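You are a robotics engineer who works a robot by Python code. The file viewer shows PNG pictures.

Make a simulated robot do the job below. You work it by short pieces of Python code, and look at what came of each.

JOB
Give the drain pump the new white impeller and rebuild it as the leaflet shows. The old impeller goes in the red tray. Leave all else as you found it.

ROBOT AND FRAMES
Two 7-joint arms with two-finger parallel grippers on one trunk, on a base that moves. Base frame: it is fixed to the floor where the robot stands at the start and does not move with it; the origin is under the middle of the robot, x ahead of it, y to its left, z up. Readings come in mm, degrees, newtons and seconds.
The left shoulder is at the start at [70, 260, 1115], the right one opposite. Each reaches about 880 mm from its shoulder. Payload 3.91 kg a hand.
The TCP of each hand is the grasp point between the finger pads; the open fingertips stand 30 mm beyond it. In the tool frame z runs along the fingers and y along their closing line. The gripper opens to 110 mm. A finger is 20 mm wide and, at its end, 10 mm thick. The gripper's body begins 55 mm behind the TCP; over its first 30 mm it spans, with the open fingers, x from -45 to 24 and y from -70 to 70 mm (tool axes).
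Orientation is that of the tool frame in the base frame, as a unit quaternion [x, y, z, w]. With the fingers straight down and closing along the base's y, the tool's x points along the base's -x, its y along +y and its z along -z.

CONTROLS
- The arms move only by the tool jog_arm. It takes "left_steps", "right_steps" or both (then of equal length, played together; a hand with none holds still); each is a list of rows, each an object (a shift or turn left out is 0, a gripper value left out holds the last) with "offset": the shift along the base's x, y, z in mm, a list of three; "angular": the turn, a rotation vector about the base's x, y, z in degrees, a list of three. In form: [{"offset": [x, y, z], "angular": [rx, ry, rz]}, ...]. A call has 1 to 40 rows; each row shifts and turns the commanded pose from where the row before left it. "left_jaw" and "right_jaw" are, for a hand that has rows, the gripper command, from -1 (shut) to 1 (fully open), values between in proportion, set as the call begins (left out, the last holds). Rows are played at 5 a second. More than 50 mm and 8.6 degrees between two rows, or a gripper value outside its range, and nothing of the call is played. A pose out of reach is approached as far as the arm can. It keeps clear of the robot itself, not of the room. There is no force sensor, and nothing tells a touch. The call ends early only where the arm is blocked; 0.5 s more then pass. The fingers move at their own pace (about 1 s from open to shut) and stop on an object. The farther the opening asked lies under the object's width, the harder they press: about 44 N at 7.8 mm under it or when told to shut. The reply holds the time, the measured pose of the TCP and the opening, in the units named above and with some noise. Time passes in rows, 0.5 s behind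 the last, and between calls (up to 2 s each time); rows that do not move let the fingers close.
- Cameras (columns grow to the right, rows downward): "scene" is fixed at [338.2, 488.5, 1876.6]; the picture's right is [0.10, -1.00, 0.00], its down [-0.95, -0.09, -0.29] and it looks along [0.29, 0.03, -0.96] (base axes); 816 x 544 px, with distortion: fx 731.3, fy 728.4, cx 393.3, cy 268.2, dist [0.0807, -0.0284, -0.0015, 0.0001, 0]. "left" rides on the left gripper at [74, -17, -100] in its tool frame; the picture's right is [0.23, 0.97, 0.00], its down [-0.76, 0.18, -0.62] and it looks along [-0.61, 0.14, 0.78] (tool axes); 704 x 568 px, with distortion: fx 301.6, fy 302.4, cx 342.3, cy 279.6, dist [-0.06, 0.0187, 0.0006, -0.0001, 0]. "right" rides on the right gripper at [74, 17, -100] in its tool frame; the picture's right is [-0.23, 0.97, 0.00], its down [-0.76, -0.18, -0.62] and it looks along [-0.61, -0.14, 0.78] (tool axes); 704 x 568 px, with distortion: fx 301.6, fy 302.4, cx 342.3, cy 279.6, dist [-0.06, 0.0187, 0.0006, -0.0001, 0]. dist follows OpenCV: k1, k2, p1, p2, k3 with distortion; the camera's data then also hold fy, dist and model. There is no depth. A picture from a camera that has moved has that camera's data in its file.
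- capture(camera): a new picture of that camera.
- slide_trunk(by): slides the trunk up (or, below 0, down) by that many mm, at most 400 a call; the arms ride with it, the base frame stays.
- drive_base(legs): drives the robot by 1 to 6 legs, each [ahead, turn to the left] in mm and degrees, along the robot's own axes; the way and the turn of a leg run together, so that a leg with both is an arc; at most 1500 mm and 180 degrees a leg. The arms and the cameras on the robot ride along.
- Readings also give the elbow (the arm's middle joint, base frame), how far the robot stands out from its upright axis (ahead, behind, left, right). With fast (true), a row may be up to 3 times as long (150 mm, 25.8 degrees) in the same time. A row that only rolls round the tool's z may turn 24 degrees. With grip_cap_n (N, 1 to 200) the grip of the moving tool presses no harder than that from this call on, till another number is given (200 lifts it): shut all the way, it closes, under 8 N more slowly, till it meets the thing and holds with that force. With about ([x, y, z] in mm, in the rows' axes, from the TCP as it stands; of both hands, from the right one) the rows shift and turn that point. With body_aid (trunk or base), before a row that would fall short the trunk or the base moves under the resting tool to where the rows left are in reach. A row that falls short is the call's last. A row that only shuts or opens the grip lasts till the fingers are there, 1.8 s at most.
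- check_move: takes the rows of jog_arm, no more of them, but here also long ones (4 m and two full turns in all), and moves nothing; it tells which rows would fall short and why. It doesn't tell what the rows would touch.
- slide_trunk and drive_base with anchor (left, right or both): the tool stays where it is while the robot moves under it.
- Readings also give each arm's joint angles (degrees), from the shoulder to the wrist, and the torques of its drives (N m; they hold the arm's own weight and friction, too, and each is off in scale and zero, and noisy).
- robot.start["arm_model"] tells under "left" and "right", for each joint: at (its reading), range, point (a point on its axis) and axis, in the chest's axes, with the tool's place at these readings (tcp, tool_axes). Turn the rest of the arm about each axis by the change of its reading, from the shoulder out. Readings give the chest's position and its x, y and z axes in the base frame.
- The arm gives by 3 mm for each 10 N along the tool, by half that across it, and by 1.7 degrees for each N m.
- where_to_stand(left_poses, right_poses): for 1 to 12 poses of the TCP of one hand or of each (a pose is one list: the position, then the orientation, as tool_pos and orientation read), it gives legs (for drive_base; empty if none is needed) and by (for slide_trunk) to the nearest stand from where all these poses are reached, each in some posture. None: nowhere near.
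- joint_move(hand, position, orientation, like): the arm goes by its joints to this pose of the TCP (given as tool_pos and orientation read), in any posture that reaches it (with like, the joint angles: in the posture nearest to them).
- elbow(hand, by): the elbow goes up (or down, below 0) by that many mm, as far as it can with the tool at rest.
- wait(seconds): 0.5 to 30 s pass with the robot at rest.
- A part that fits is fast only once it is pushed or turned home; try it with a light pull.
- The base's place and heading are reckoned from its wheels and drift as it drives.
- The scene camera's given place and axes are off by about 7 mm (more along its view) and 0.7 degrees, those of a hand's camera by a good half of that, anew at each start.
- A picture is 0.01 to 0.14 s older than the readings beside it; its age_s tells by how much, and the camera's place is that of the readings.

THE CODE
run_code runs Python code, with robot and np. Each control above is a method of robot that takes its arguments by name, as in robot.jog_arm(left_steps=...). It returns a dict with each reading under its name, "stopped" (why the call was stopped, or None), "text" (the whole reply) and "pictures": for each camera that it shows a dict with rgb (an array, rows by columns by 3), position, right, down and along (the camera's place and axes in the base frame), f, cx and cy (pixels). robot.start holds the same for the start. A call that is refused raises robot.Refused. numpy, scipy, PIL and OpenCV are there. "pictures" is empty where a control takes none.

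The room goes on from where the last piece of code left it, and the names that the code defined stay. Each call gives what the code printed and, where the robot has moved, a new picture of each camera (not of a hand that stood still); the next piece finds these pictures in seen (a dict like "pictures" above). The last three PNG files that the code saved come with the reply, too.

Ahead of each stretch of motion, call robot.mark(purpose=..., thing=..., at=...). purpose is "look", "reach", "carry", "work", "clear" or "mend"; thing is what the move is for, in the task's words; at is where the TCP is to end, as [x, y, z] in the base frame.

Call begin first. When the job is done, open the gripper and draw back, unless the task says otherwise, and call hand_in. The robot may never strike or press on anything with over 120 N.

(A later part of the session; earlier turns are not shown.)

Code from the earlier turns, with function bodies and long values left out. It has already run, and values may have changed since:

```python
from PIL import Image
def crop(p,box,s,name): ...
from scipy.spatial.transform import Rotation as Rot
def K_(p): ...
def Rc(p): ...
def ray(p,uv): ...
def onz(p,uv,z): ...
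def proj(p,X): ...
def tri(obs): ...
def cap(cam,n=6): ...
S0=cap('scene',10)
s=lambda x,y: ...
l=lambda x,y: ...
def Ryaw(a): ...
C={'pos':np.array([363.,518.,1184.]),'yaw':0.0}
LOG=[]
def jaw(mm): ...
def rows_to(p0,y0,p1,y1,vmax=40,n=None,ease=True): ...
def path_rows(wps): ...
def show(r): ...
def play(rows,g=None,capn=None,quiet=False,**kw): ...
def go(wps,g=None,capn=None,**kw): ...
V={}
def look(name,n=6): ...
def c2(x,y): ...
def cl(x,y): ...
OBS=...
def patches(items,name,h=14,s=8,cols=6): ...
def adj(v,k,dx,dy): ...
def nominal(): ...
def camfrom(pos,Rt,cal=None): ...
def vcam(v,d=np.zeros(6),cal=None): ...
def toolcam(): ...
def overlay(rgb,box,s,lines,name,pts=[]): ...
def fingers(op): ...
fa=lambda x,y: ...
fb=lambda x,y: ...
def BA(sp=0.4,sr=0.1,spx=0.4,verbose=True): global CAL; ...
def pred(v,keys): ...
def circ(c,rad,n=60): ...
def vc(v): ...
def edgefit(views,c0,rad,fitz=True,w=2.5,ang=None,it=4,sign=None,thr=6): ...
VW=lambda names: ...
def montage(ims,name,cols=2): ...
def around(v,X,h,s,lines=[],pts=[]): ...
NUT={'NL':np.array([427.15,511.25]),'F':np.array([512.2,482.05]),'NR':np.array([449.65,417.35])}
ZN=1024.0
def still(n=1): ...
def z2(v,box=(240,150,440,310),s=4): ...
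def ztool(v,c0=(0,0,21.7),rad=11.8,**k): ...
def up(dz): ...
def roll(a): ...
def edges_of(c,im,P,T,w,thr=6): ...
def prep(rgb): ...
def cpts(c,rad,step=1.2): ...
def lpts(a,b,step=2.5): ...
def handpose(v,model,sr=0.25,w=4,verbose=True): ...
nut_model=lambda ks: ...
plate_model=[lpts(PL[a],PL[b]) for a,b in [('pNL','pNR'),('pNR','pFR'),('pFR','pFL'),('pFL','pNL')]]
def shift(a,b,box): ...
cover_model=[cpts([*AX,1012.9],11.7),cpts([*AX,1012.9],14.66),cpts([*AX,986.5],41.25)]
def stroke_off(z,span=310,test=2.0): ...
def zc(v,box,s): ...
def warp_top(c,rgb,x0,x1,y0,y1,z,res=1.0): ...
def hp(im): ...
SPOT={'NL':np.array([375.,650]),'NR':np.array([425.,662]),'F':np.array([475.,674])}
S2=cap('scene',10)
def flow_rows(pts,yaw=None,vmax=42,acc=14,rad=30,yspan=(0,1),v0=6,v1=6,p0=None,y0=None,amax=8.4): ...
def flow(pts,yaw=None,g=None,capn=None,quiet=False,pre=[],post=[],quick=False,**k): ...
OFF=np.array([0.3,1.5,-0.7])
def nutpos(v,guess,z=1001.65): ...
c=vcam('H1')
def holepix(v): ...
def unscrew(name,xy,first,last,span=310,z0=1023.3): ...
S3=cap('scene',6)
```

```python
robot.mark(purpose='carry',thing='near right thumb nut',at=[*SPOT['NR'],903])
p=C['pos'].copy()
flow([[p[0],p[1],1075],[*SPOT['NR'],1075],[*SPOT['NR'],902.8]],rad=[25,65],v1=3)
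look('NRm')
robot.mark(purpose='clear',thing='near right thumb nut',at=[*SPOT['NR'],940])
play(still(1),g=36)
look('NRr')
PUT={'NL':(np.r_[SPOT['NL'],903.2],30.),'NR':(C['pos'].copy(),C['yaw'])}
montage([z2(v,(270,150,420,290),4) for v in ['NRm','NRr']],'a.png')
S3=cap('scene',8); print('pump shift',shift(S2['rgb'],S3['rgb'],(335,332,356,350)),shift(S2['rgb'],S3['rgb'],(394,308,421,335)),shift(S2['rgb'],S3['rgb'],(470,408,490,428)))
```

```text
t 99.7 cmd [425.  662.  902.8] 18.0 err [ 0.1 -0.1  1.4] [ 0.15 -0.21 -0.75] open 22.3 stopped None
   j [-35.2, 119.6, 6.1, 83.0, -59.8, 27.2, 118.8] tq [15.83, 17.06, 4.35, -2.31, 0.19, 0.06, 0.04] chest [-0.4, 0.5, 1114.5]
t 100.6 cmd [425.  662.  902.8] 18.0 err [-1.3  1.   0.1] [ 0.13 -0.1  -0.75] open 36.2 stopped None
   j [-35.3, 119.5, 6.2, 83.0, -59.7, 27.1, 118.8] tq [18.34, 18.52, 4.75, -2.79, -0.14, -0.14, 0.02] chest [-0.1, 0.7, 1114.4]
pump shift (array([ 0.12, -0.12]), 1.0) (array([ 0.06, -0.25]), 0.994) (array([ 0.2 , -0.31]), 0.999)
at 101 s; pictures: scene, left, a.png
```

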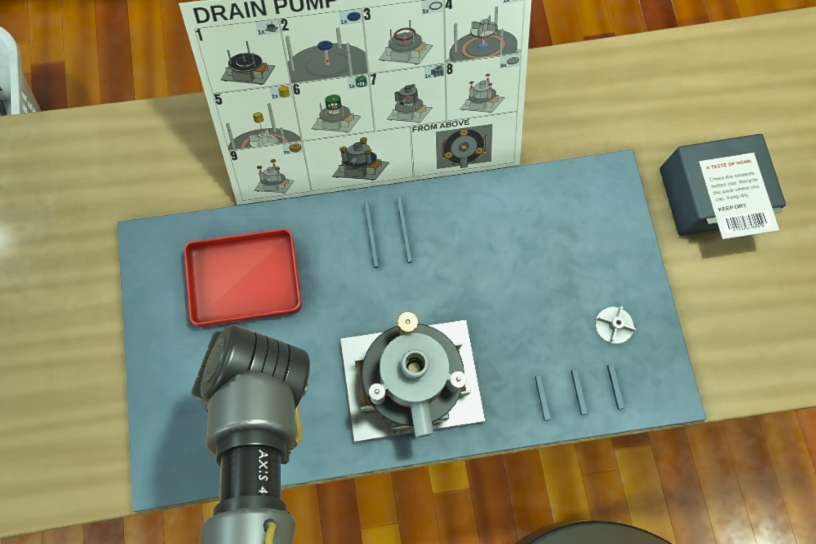

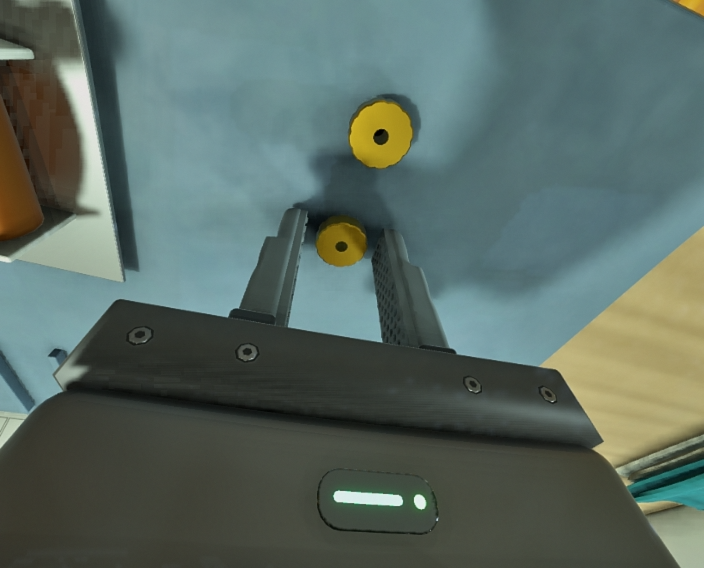

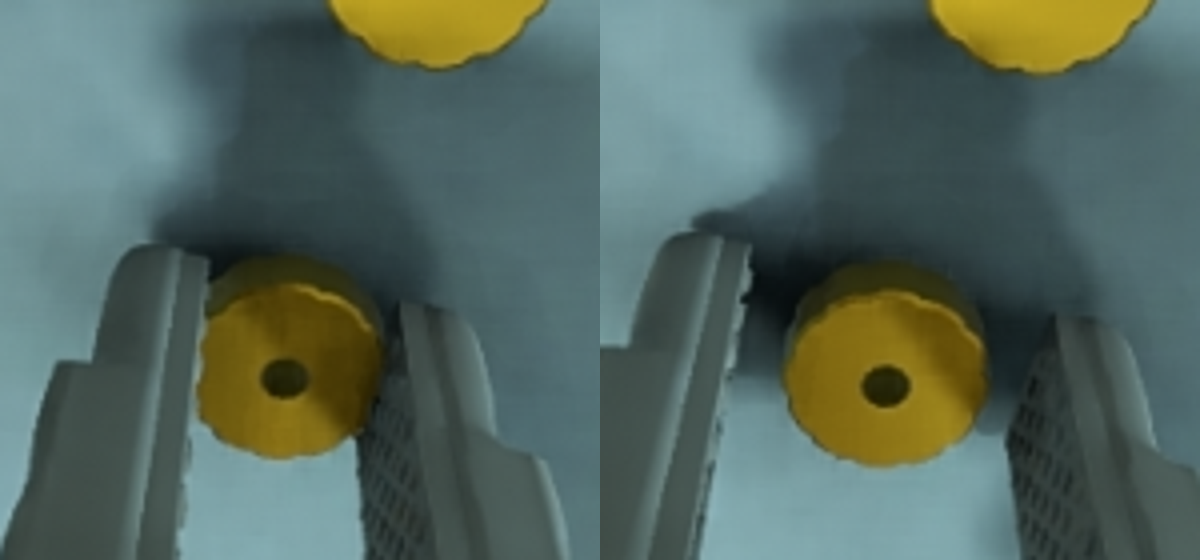

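```python
OFF=np.array([0.8,1.2,-0.7])
tgt=np.r_[NUT['F'],ZN]+OFF
robot.mark(purpose='reach',thing='far thumb nut',at=tgt.tolist())
flow([[*SPOT['NR'],1075],[tgt[0],tgt[1],1075],[tgt[0],tgt[1],1042]],-288,g=33,rad=[65,30],yspan=(0.15,0.95),quick=True)
look('H2')
print(nutpos('H2',C['pos'][:2]))
handpose('H2',cover_model+nut_model(['F']),sr=0.1)
c=vcam('H2')
overlay(V['H2']['rgb'],(250,70,560,320),4,[proj(c,m[0]+OFF) for m in cover_model+nut_model(['F'])+plate_model],'a.png');
```

```text
t 105.1 cmd [ 513.    483.25 1042.  ] -288.0 err [0.5  0.25 1.1 ] [ 0.03  0.16 -0.71] open 33.2 stopped None
   j [-33.1, 142.6, 18.2, 90.6, -60.8, 41.5, -162.6] tq [23.79, 10.99, 4.28, -4.22, 0.03, -0.11, 0.02] chest [0.8, 0.8, 1114.7]
(array([ 513.43,  483.08, 1001.65,   12.19]), array([ 513.39,  483.34, 1001.65,    2.86]))
H2 true [ 512.61  484.98 1039.66] dev [-0.39  1.73 -2.34 -1.83  1.25  0.03] n 247 med 0.36
at 105 s; pictures: scene, left, a.png
```

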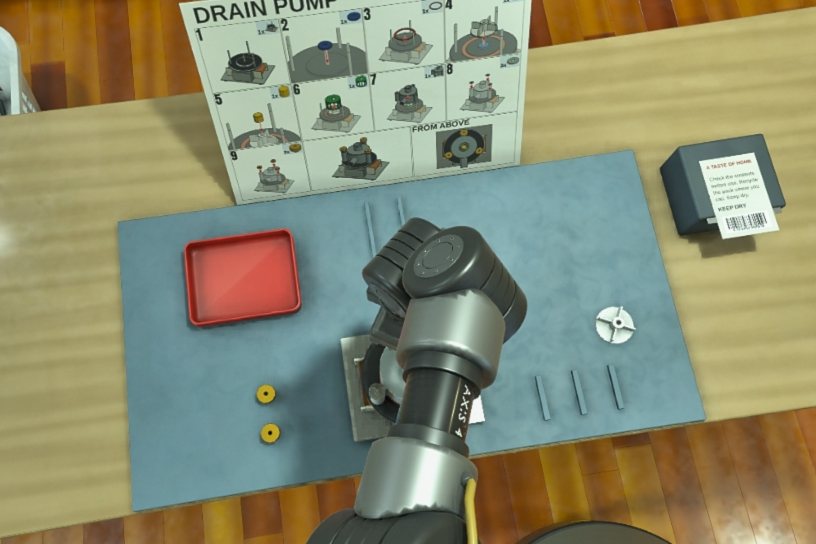

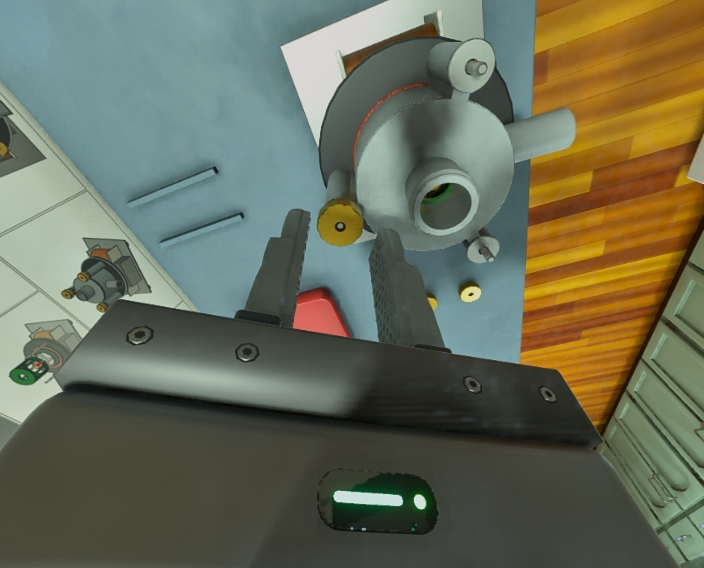

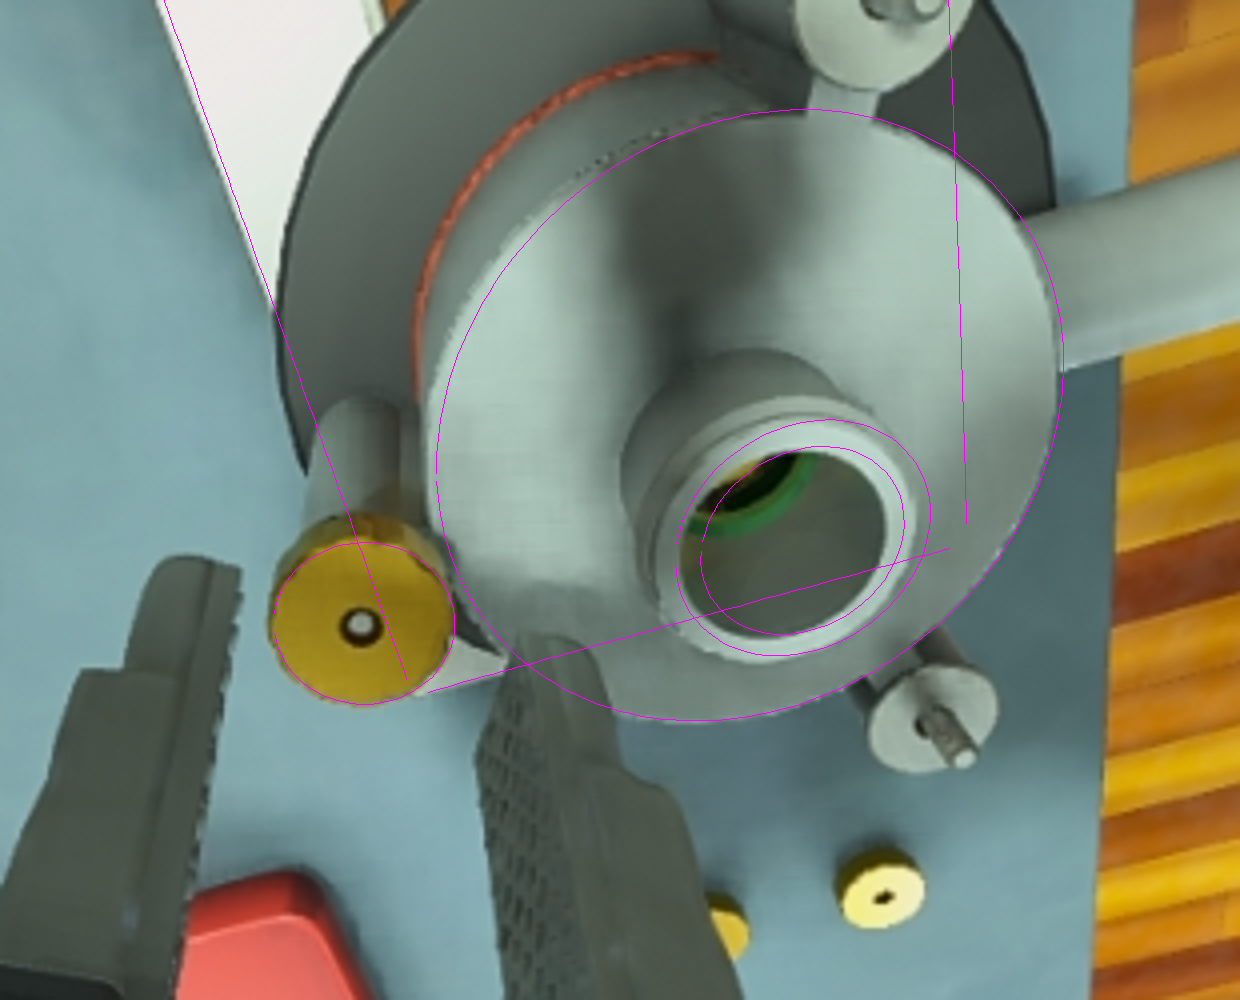

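```python
for nm,box in [('inlet',(398,350,432,382)),('washerNL',(366,382,388,403)),('outlet',(410,420,436,440)),('nutF',(394,308,421,335))]: print(nm,shift(S2['rgb'],S3['rgb'],box))
print('inlet S0->S2',shift(S0['rgb'],S2['rgb'],(400,350,432,376)))
cv=[(vcam('H2'),V['H2']['rgb'])]
print(edgefit(cv,[462.5,471,1012.3],11.7,fitz='r',w=4)); print(edgefit(cv,[461.5,471,986],41.25,fitz='r',w=4))
ims=[Image.fromarray(S['rgb']).crop((355,305,480,445)).resize((750,840),Image.BICUBIC) for S in (S2,S3)]
montage(ims,'a.png')
montage([zc('H2',(420,30,530,120),7),zc('NRt',(420,190,530,300),6)],'b.png')
```

```text
inlet (array([ 0.03, -1.49]), 0.985)
washerNL (array([-0.16, -0.79]), 0.993)
outlet (array([ 0.2 , -0.58]), 0.994)
nutF (array([ 0.06, -0.25]), 0.994)
inlet S0->S2 (array([-0.55, -0.28]), 0.993)
(array([ 463.63,  470.49, 1013.65,   11.7 ]), np.float64(0.11002243608843318), 93)
(array([462.47, 470.51, 987.13,  41.25]), np.float64(0.3904314772005494), 82)
at 105 s; pictures: a.png, b.png
```

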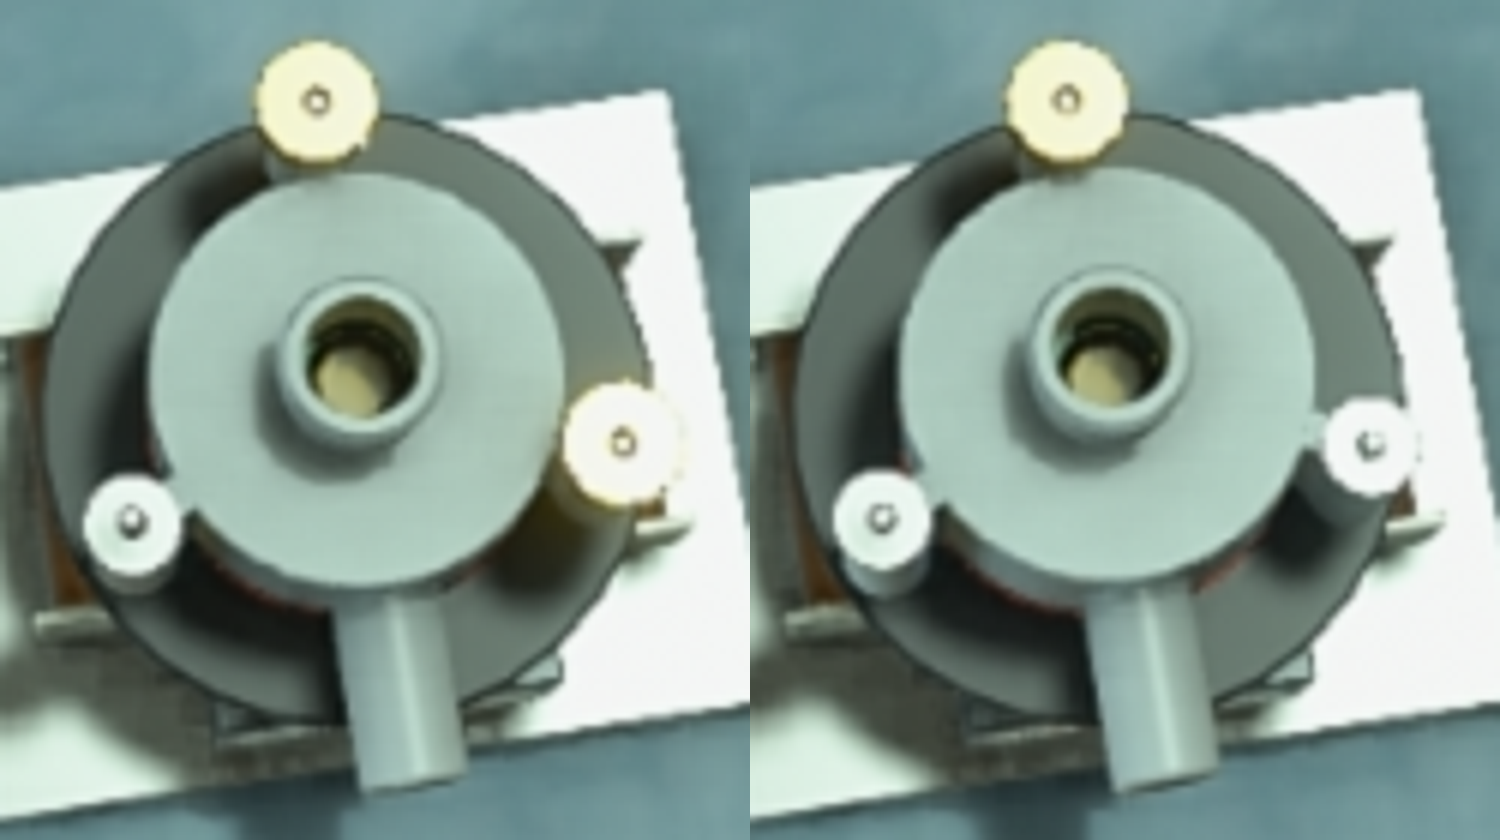

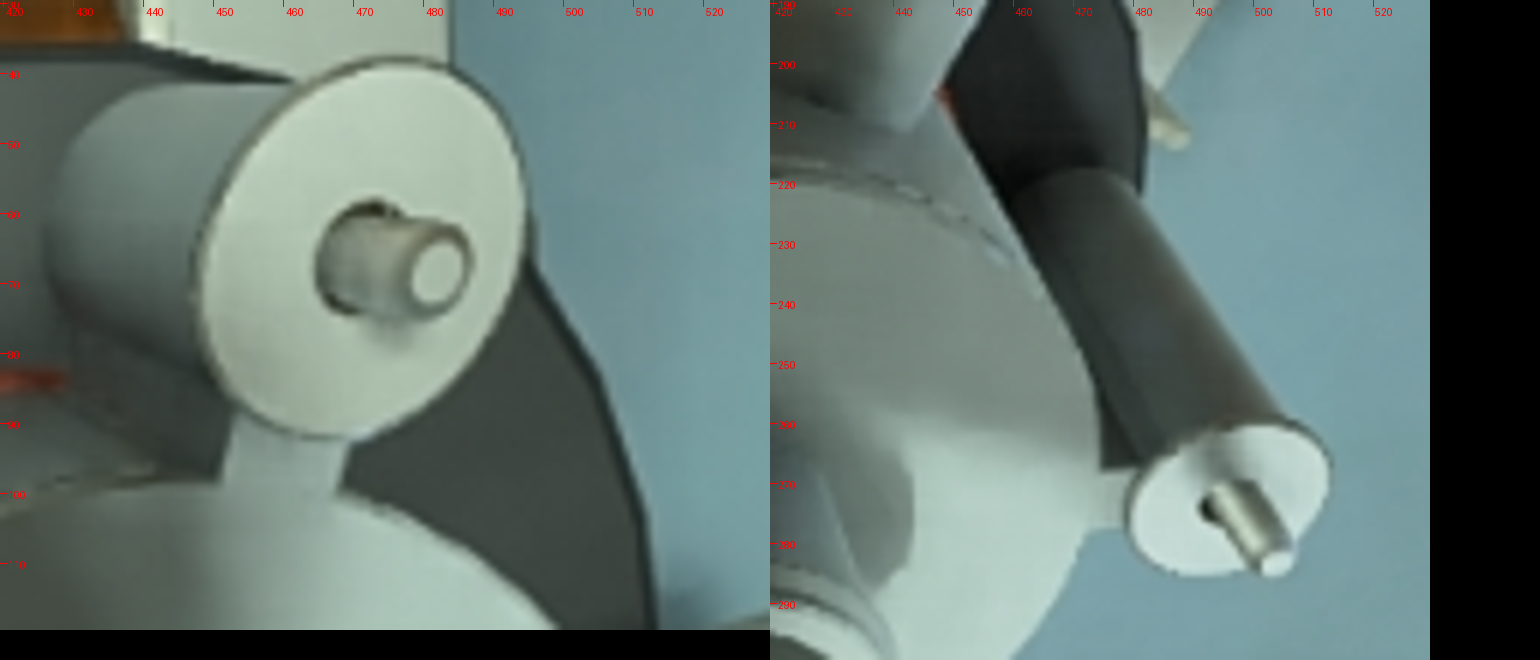

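```python
flow([[513.4,483.3,1023.3]],vmax=10)
robot.mark(purpose='work',thing='far thumb nut',at=C['pos'].tolist())
unscrew('F',None,0,2)
montage([z2(v,(300,200,390,280),5) for v in ['Fo0','Fc0','Fo1','Fc1']],'a.png',4)
```

```text
t 105.9 cmd [ 513.4  483.3 1023.3] -288.0 err [0.3 0.3 0. ] [-0.07  0.09 -0.55] open 33.2 stopped None
   j [-34.7, 141.4, 18.5, 92.0, -59.3, 39.1, -161.0] tq [22.86, 10.78, 4.61, -3.6, 0.12, -0.21, 0.08] chest [0.8, 0.8, 1114.7]
0 open: nut in tool [-0.22 -0.29] t 110.0 cmd [ 513.4   483.3  1024.17] 22.0 err [-0.2  -0.1   0.83] [ 0.18  0.27 -0.8 ] open 21.9 stopped None
   j [-40.0, 135.3, 34.1, 88.9, -75.0, 33.3, 142.8] tq [22.53, 10.81, 5.21, -3.59, 0.13, -0.15, 0.03] chest [0.5, 0.5, 1114.3]
1 open: nut in tool [ 0.2  -0.22] t 117.5 cmd [ 513.4   483.3  1025.04] 22.0 err [-0.9  -0.1   0.46] [-0.11 -0.02 -0.91] open 22.2 stopped None
   j [-39.2, 135.4, 33.1, 89.4, -74.0, 33.5, 143.2] tq [21.75, 10.72, 4.65, -2.64, -0.89, 0.33, 0.07] chest [1.0, 0.6, 1114.3]
at 117 s; pictures: scene, left, a.png
```

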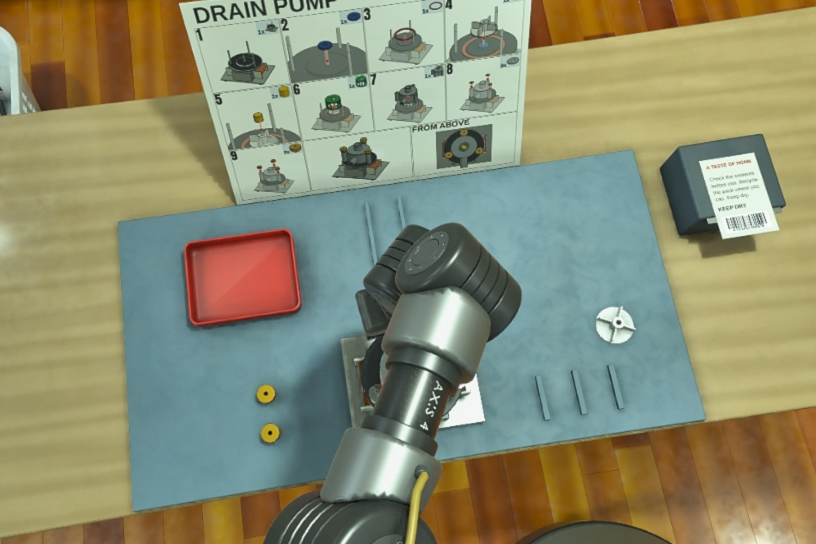

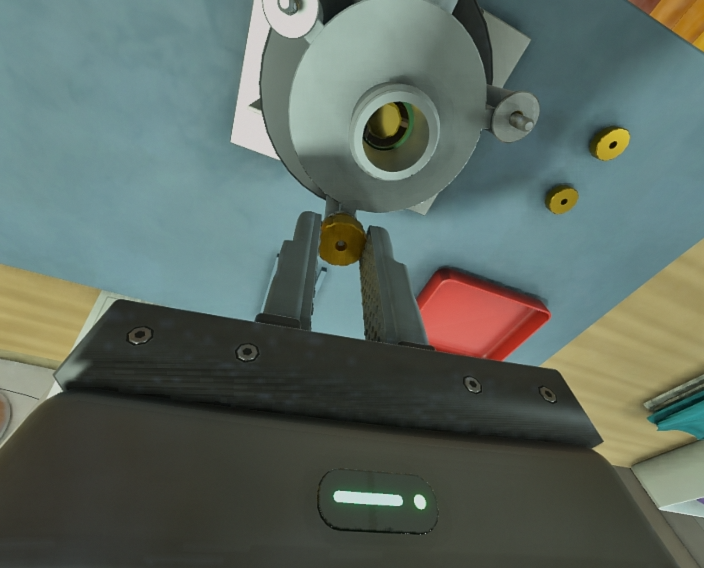

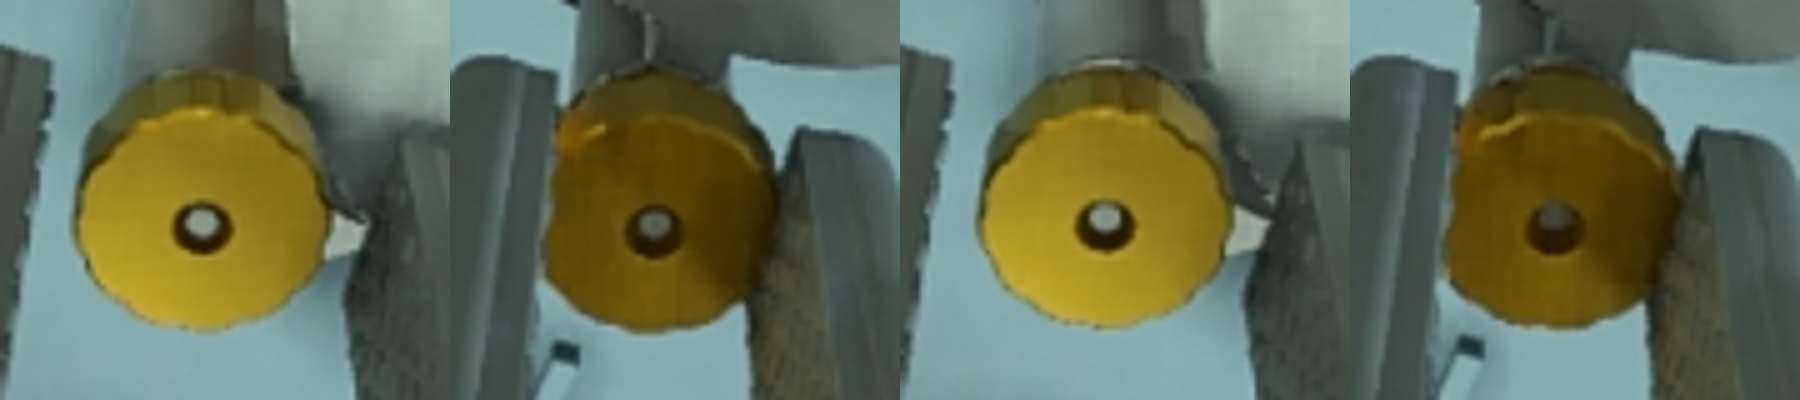

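```python
unscrew('F',None,2,5)
play(up(2.0))
look('Ft')
print(shift(V['Fc4']['rgb'],V['Ft']['rgb'],(490,85,545,145)))
for v in ['Fc0','Fc1','Fc2','Fc4','Ft']:
    cv=[(vcam(v),V[v]['rgb'])]
    print(v,edgefit(cv,[462.5,471,1013],11.7,fitz='r',w=5)[0],edgefit(cv,[461.5,471,987],41.25,fitz='r',w=5)[0])
montage([z2(v,(300,190,390,280),5) for v in ['Fo4','Fc4','Ft']],'a.png',3)
```

```text
2 open: nut in tool [-0.78 -0.28] t 125.1 cmd [ 513.4   483.3  1025.91] 22.0 err [ 0.8   0.2  -0.51] [-0.11 -0.02 -0.91] open 22.3 stopped None
   j [-39.3, 135.5, 33.0, 89.3, -74.0, 33.7, 143.2] tq [24.59, 11.13, 5.57, -4.21, 0.05, -0.63, 0.1] chest [0.7, 0.7, 1114.8]
3 open: nut in tool [-0.16 -0.18] t 132.8 cmd [ 513.4   483.3  1026.78] 22.0 err [-0.1   0.1  -0.18] [-0.11 -0.02 -1.13] open 22.2 stopped None
   j [-38.7, 135.9, 32.0, 89.4, -73.2, 34.2, 143.2] tq [24.12, 11.62, 5.41, -3.82, -0.15, -0.53, -0.02] chest [0.4, 0.1, 1114.6]
4 open: nut in tool [-0.66 -0.51] t 140.3 cmd [ 513.4   483.3  1027.65] 22.0 err [1.2  0.7  0.85] [-0.02  0.11 -1.15] open 22.1 stopped None
   j [-39.0, 136.0, 32.3, 89.0, -73.6, 34.3, 142.9] tq [23.25, 10.42, 4.83, -2.85, -0.25, -0.1, 0.01] chest [0.7, 1.3, 1116.1]
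t 140.9 cmd [ 513.4   483.3  1029.65] 22.0 err [ 1.2  -0.1  -0.85] [-0.04  0.22 -1.27] open 22.1 stopped None
   j [-38.9, 136.1, 32.2, 88.9, -73.7, 34.6, 142.6] tq [24.04, 11.84, 4.69, -3.5, -0.14, -0.23, -0.06] chest [0.7, 1.2, 1116.1]
(array([-2.02, -0.84]), 0.967)
Fc0 [ 461.73  470.43 1012.34   11.7 ] [461.76 470.4  985.73  41.25]
Fc1 [ 461.63  470.26 1012.44   11.7 ] [461.46 470.38 985.84  41.25]
Fc2 [ 461.82  470.36 1012.6    11.7 ] [461.68 470.5  985.89  41.25]
Fc4 [ 461.34  469.89 1012.63   11.7 ] [461.35 470.04 985.87  41.25]
Ft [ 461.48  469.69 1012.94   11.7 ] [461.5  469.8  986.27  41.25]
at 141 s; pictures: scene, left, a.png
```

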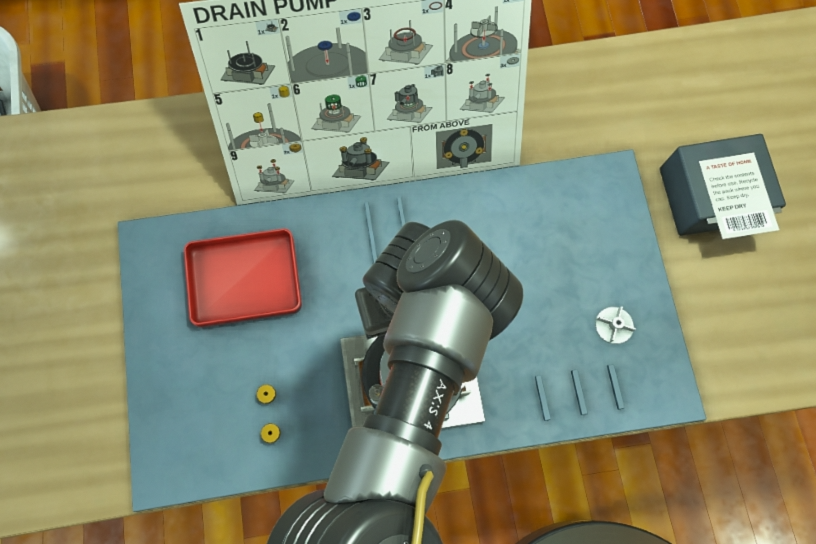

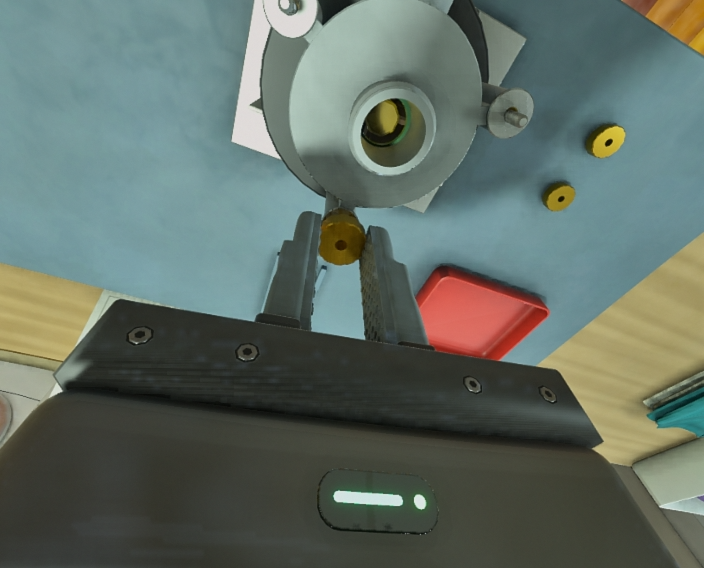

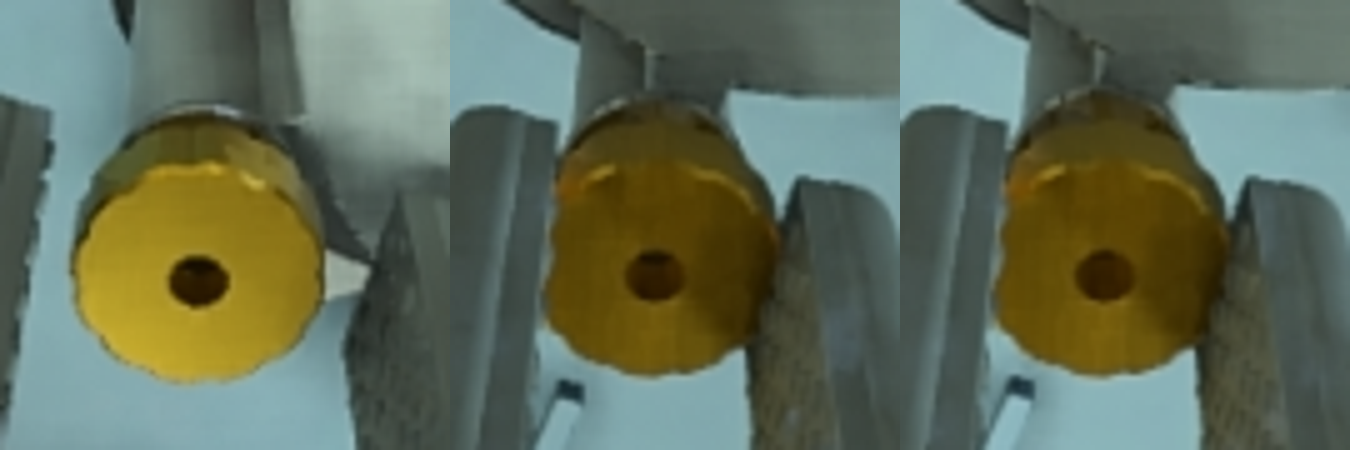

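```python
for p,y,r in LOG[::3]:
    q=Rot.from_quat(r['left_orientation']); e=(q*Ryaw(y).inv()).as_rotvec(degrees=True)
    print(r['time'],round(y),round(e[2],2),r['robot x, y, heading'],np.round(np.array(r['chest axes'])[0],4).tolist())
robot.mark(purpose='carry',thing='far thumb nut',at=[*SPOT['F'],903])
p=C['pos'].copy()
flow([[p[0],p[1],1075],[*SPOT['F'],1075],[*SPOT['F'],903.0]],rad=[25,65],v1=3)
look('Fm')
robot.mark(purpose='clear',thing='far thumb nut',at=[*SPOT['F'],940])
play(still(1),g=36)
look('Fr')
PUT['F']=(C['pos'].copy(),C['yaw'])
S4=cap('scene',10)
for nm,box in [('plateFL',(335,332,356,350)),('plateNR',(470,408,490,428)),('inlet',(398,350,432,382)),('washerNL',(366,382,388,403)),('outlet',(410,420,436,440))]: print(nm,shift(S2['rgb'],S4['rgb'],box))
crop(S4,(330,305,500,450),6,'b.png')
```

```text
2.8 -85 -0.06 [-0.5, -2.3, -0.2] [1.0, 0.0, 0.0]
9.4 -275 -0.11 [-0.5, -2.3, -0.2] [1.0, 0.0, -0.0002]
13.7 30 -0.34 [-0.5, -2.3, -0.2] [1.0, -0.0002, 0.0]
19.3 -280 -0.3 [-0.5, -2.3, -0.2] [1.0, 0.0, -0.0001]
31.1 30 0.13 [-0.5, -2.3, -0.2] [1.0, 0.0, 0.0]
35.6 -280 -0.14 [-0.5, -2.3, -0.2] [1.0, 0.0, -0.0001]
40.8 30 -0.34 [-0.5, -2.3, -0.2] [1.0, 0.0001, -0.0004]
49.4 30 -0.34 [-0.5, -2.3, -0.2] [1.0, -0.0001, -0.0001]
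53.2 30 -0.34 [-0.5, -2.3, -0.2] [1.0, -0.0002, -0.0003]
59.2 -292 -0.59 [-0.5, -2.3, -0.2] [1.0, 0.0, -0.0001]
71.1 18 -0.39 [-0.5, -2.3, -0.2] [1.0, 0.0002, -0.0005]
84.6 -292 -0.59 [-0.5, -2.3, -0.2] [1.0, 0.0, -0.0001]
96.2 18 -0.64 [-0.5, -2.3, -0.2] [1.0, -0.0001, -0.0001]
100.6 18 -0.75 [-0.5, -2.3, -0.2] [1.0, -0.0001, 0.0001]
110.0 22 -0.8 [-0.5, -2.3, -0.2] [1.0, 0.0, 0.0]
121.0 -288 -1.22 [-0.5, -2.3, -0.2] [1.0, 0.0, -0.0002]
132.8 22 -1.13 [-0.5, -2.3, -0.2] [1.0, -0.0001, -0.0002]
140.9 22 -1.27 [-0.5, -2.3, -0.2] [1.0, 0.0, -0.0002]
t 143.7 cmd [475. 674. 903.] 22.0 err [0.1 0.3 2. ] [ 0.11  0.02 -1.27] open 22.1 stopped None
   j [-49.3, 125.5, 13.1, 68.4, -57.9, 35.4, 119.5] tq [19.63, 13.95, 3.68, -2.81, 0.09, 0.07, 0.06] chest [-0.7, -0.8, 1116.1]
t 144.5 cmd [475. 674. 903.] 22.0 err [0.3 1.2 0.4] [ 0.    0.   -1.27] open 35.9 stopped None
   j [-49.3, 125.4, 13.2, 68.5, -57.8, 35.2, 119.6] tq [22.18, 14.98, 3.88, -3.51, -0.09, -0.11, -0.04] chest [-0.2, -0.4, 1116.0]
plateFL (array([ 0.17, -0.1 ]), 1.0)
plateNR (array([ 0.23, -0.24]), 0.999)
inlet (array([0.21, 0.54]), 0.992)
washerNL (array([-0.04,  0.54]), 0.995)
outlet (array([-0.15,  0.38]), 0.993)
at 144 s; pictures: scene, left, b.png
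```

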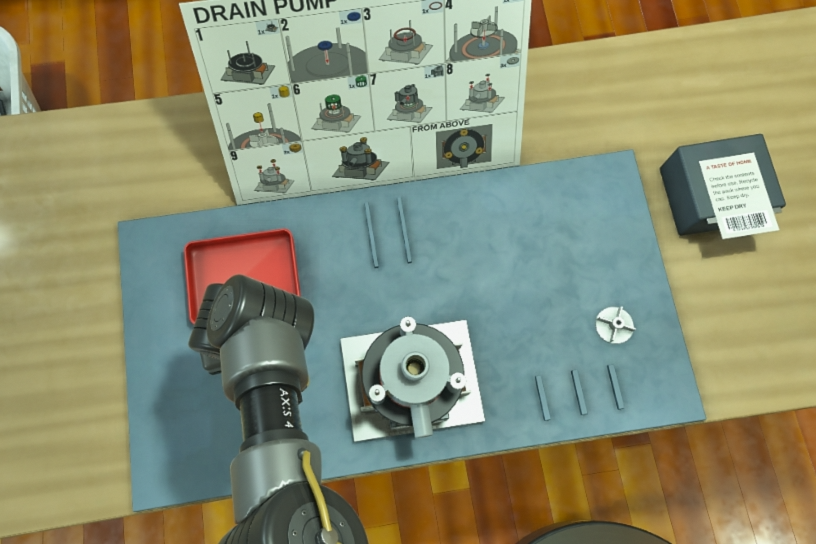

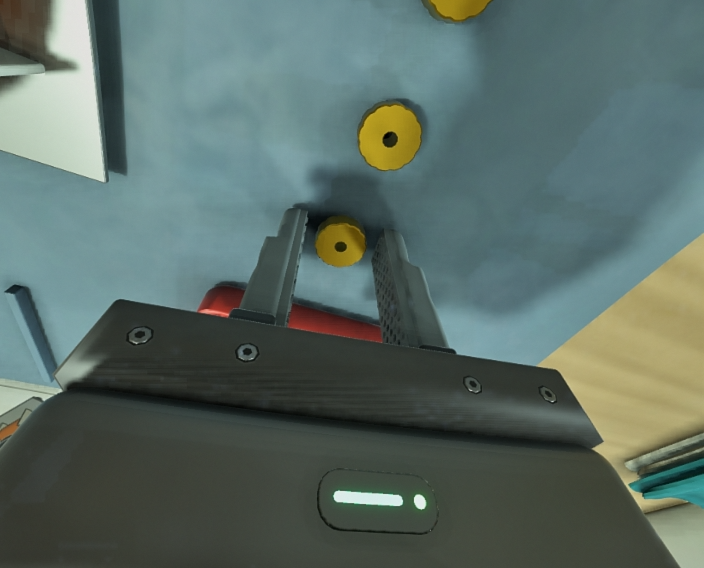

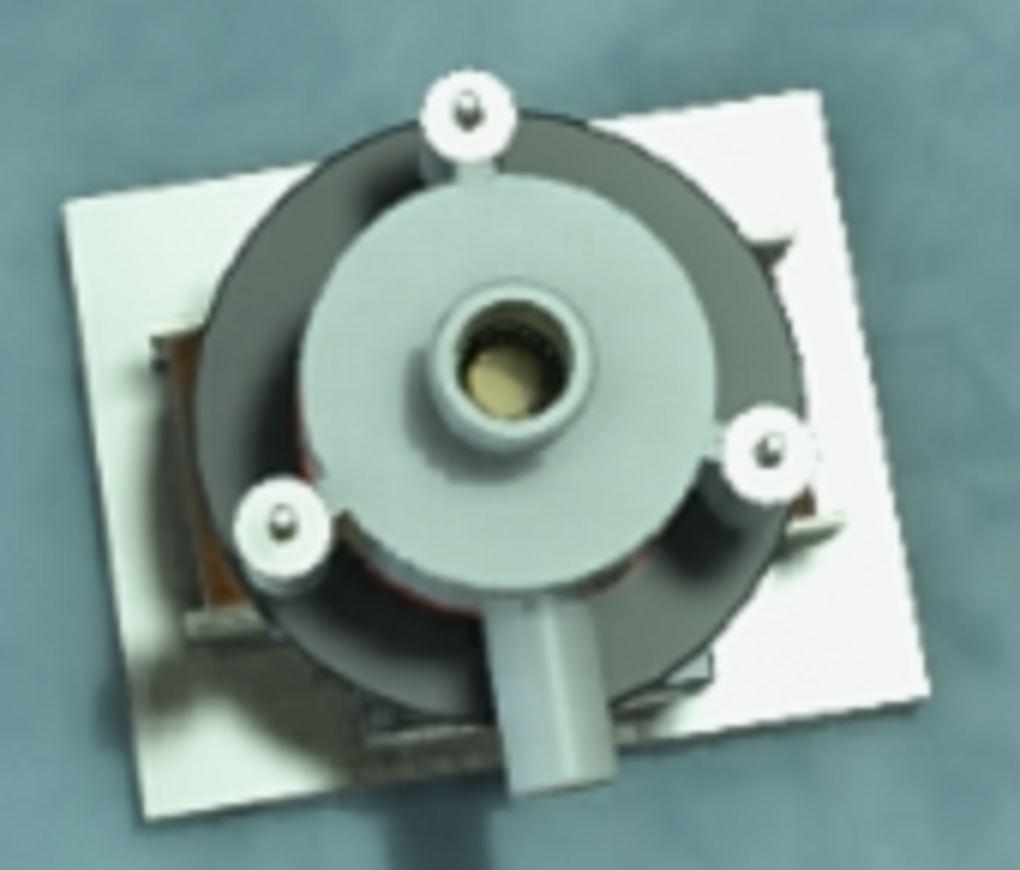

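```python
# resync yaw (rows seem to be rounded to 0.01 deg) and track rounded rows from now on
tt=np.array([r['time'] for p,y,r in LOG]); ee=np.array([(Rot.from_quat(r['left_orientation'])*Ryaw(y).inv()).as_rotvec(degrees=True)[2] for p,y,r in LOG])
drift=lambda t:np.interp(t,[0,10,55,60,100,105,141,150],[0,-0.1,-0.35,-0.4,-0.75,-0.8,-1.22,-1.24])
for k,p in V.items():
    if p.get('read') and k not in OBS: p['cmd']=(p['cmd'][0],p['cmd'][1]+drift(p['read']['time']))
C['yaw']+=-1.24
print('mean pos err',[np.mean([np.array(r['left_tool_pos'])-p for p,y,r in LOG[a:b]],0) for a,b in [(0,22),(22,40),(40,99)]])
def play(rows,g=None,capn=None,quiet=False,**kw):
    o=np.round(np.cumsum([w.get('offset',[0,0,0]) for w in rows],0),1); a_=np.round(np.cumsum([w.get('angular',[0,0,0]) for w in rows],0),2)
    o=np.round(np.diff(np.vstack([[0,0,0],o]),axis=0),1); a_=np.round(np.diff(np.vstack([[0,0,0],a_]),axis=0),2)
    rows=[{'offset':o[i].tolist(),'angular':a_[i].tolist()} for i in range(len(o))]
    r=None
    for i in range(0,len(rows),40):
        a=dict(left_steps=rows[i:i+40],**kw)
        if g is not None: a['left_jaw']=jaw(g)
        if capn is not None: a['grip_cap_n']=capn
        r=robot.jog_arm(**a)
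        for w in rows[i:i+40]:
            C['pos']=C['pos']+np.array(w['offset']); C['yaw']+=w['angular'][2]
        LOG.append((C['pos'].copy(),C['yaw'],{k:v for k,v in r.items() if k!='pictures'}))
        if r['stopped']:
            print('STOPPED',r['text']); raise RuntimeError('stopped')
    if not quiet: show(r)
    return r
STUD={'F':np.array([513.3,483.1]),'NR':np.array([450.7,418.2]),'NL':np.array([427.6,512.3])}
WY={'F':13.5,'NR':-101.4,'NL':-51.6}
robot.mark(purpose='reach',thing='far washer',at=[*STUD['F'],1014])
flow([[*SPOT['F'],1075],[*STUD['F'],1075],[*STUD['F'],1036]],WY['F'],g=30,rad=[65,30],yspan=(0.2,0.9))
look('wF0')
def washerpos(v,guess,z=987.4,w=4):
    return edgefit([(vcam(v),V[v]['rgb'])],[*guess,z],9.75,fitz=False,w=w)
print(washerpos('wF0',STUD['F']))
cv=[(vcam('wF0'),V['wF0']['rgb'])]
print(edgefit(cv,[461,470.5,1012.4],11.7,fitz='r',w=5)[0],edgefit(cv,[461,470.5,986],41.25,fitz='r',w=5)[0])
around('wF0',np.r_[STUD['F'],988],50,10,[circ([*STUD['F'],987.4],9.75),circ([*STUD['F'],1000.5],1.5)]).save('a.png')
```

```text
mean pos err [array([ 0.22,  0.6 , -0.06]), array([ 0.09, -0.2 ,  1.33]), array([0.27, 0.14, 0.46])]
t 147.3 cmd [ 513.3  483.1 1036. ] 13.5 err [-0.  -2.1  0.7] [ 0.03 -0.23  0.17] open 29.9 stopped None
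   j [-35.3, 139.4, 24.7, 90.2, -67.0, 38.1, 138.1] tq [23.61, 10.7, 4.27, -3.78, 0.05, -0.06, -0.05] chest [0.3, -0.0, 1114.5]
(array([512.96, 484.02, 987.4 ,   9.82]), np.float64(0.15730045025909586), 82)
[ 461.08  472.4  1012.36   11.7 ] [460.85 472.49 985.48  41.25]
at 147 s; pictures: scene, left, a.png
```

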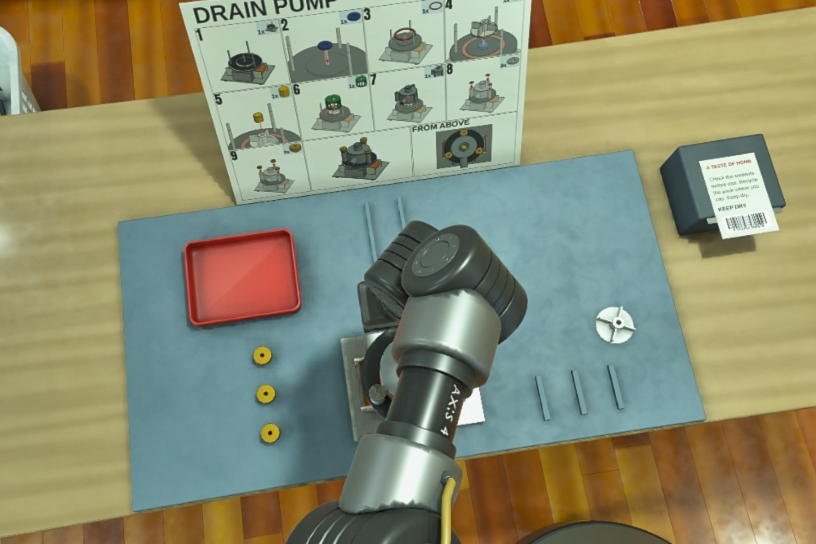

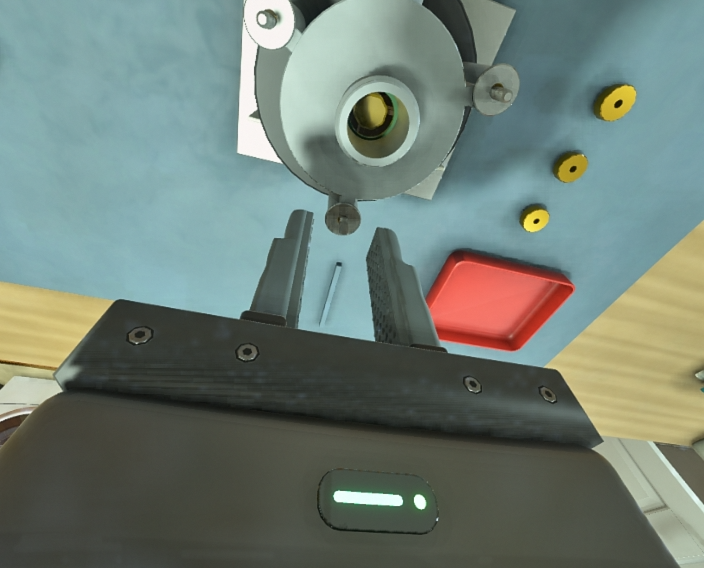

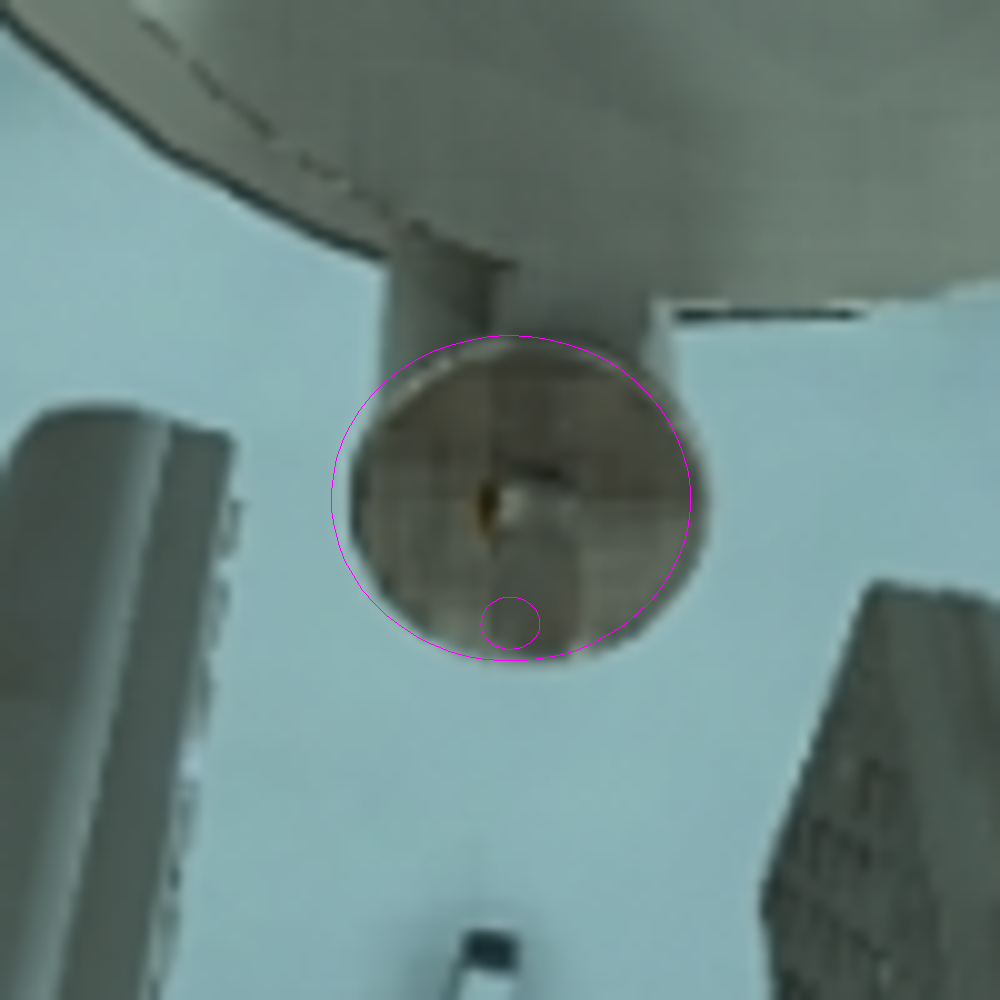

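```python
flow([[513.0,484.0,1013.6]],vmax=10,v1=3)
look('wF1')
def wtool(v,z=26.3,w=3,c0=(0,0)): return edgefit([(toolcam(),V[v]['rgb'])],[*c0,z],9.8,fitz=False,w=w)
print(wtool('wF1'))
cv=[(vcam('wF1'),V['wF1']['rgb'])]
print(edgefit(cv,[461,471,1012.4],11.7,fitz='r',w=5)[0],edgefit(cv,[461,471,986],41.25,fitz='r',w=5)[0])
tc=toolcam()
overlay(V['wF1']['rgb'],(290,190,400,280),9,[proj(tc,circ([0,0,26.3],9.8)),proj(tc,circ([0,0,13.3],1.5))],'a.png');
```

```text
t 148.3 cmd [ 513.   484.  1013.6] 13.5 err [ 0.1 -1.5  0.9] [-0.1  -0.13  0.17] open 29.9 stopped None
   j [-37.1, 137.8, 25.0, 91.9, -65.2, 35.4, 139.6] tq [22.76, 10.93, 5.09, -3.0, 0.1, -0.25, 0.06] chest [0.4, 0.3, 1114.5]
(array([-0.63, -0.58, 26.3 ,  9.86]), np.float64(0.11148333232479551), 84)
[ 461.64  471.83 1012.51   11.7 ] [461.51 472.05 985.62  41.25]
at 148 s; pictures: scene, left, a.png
```

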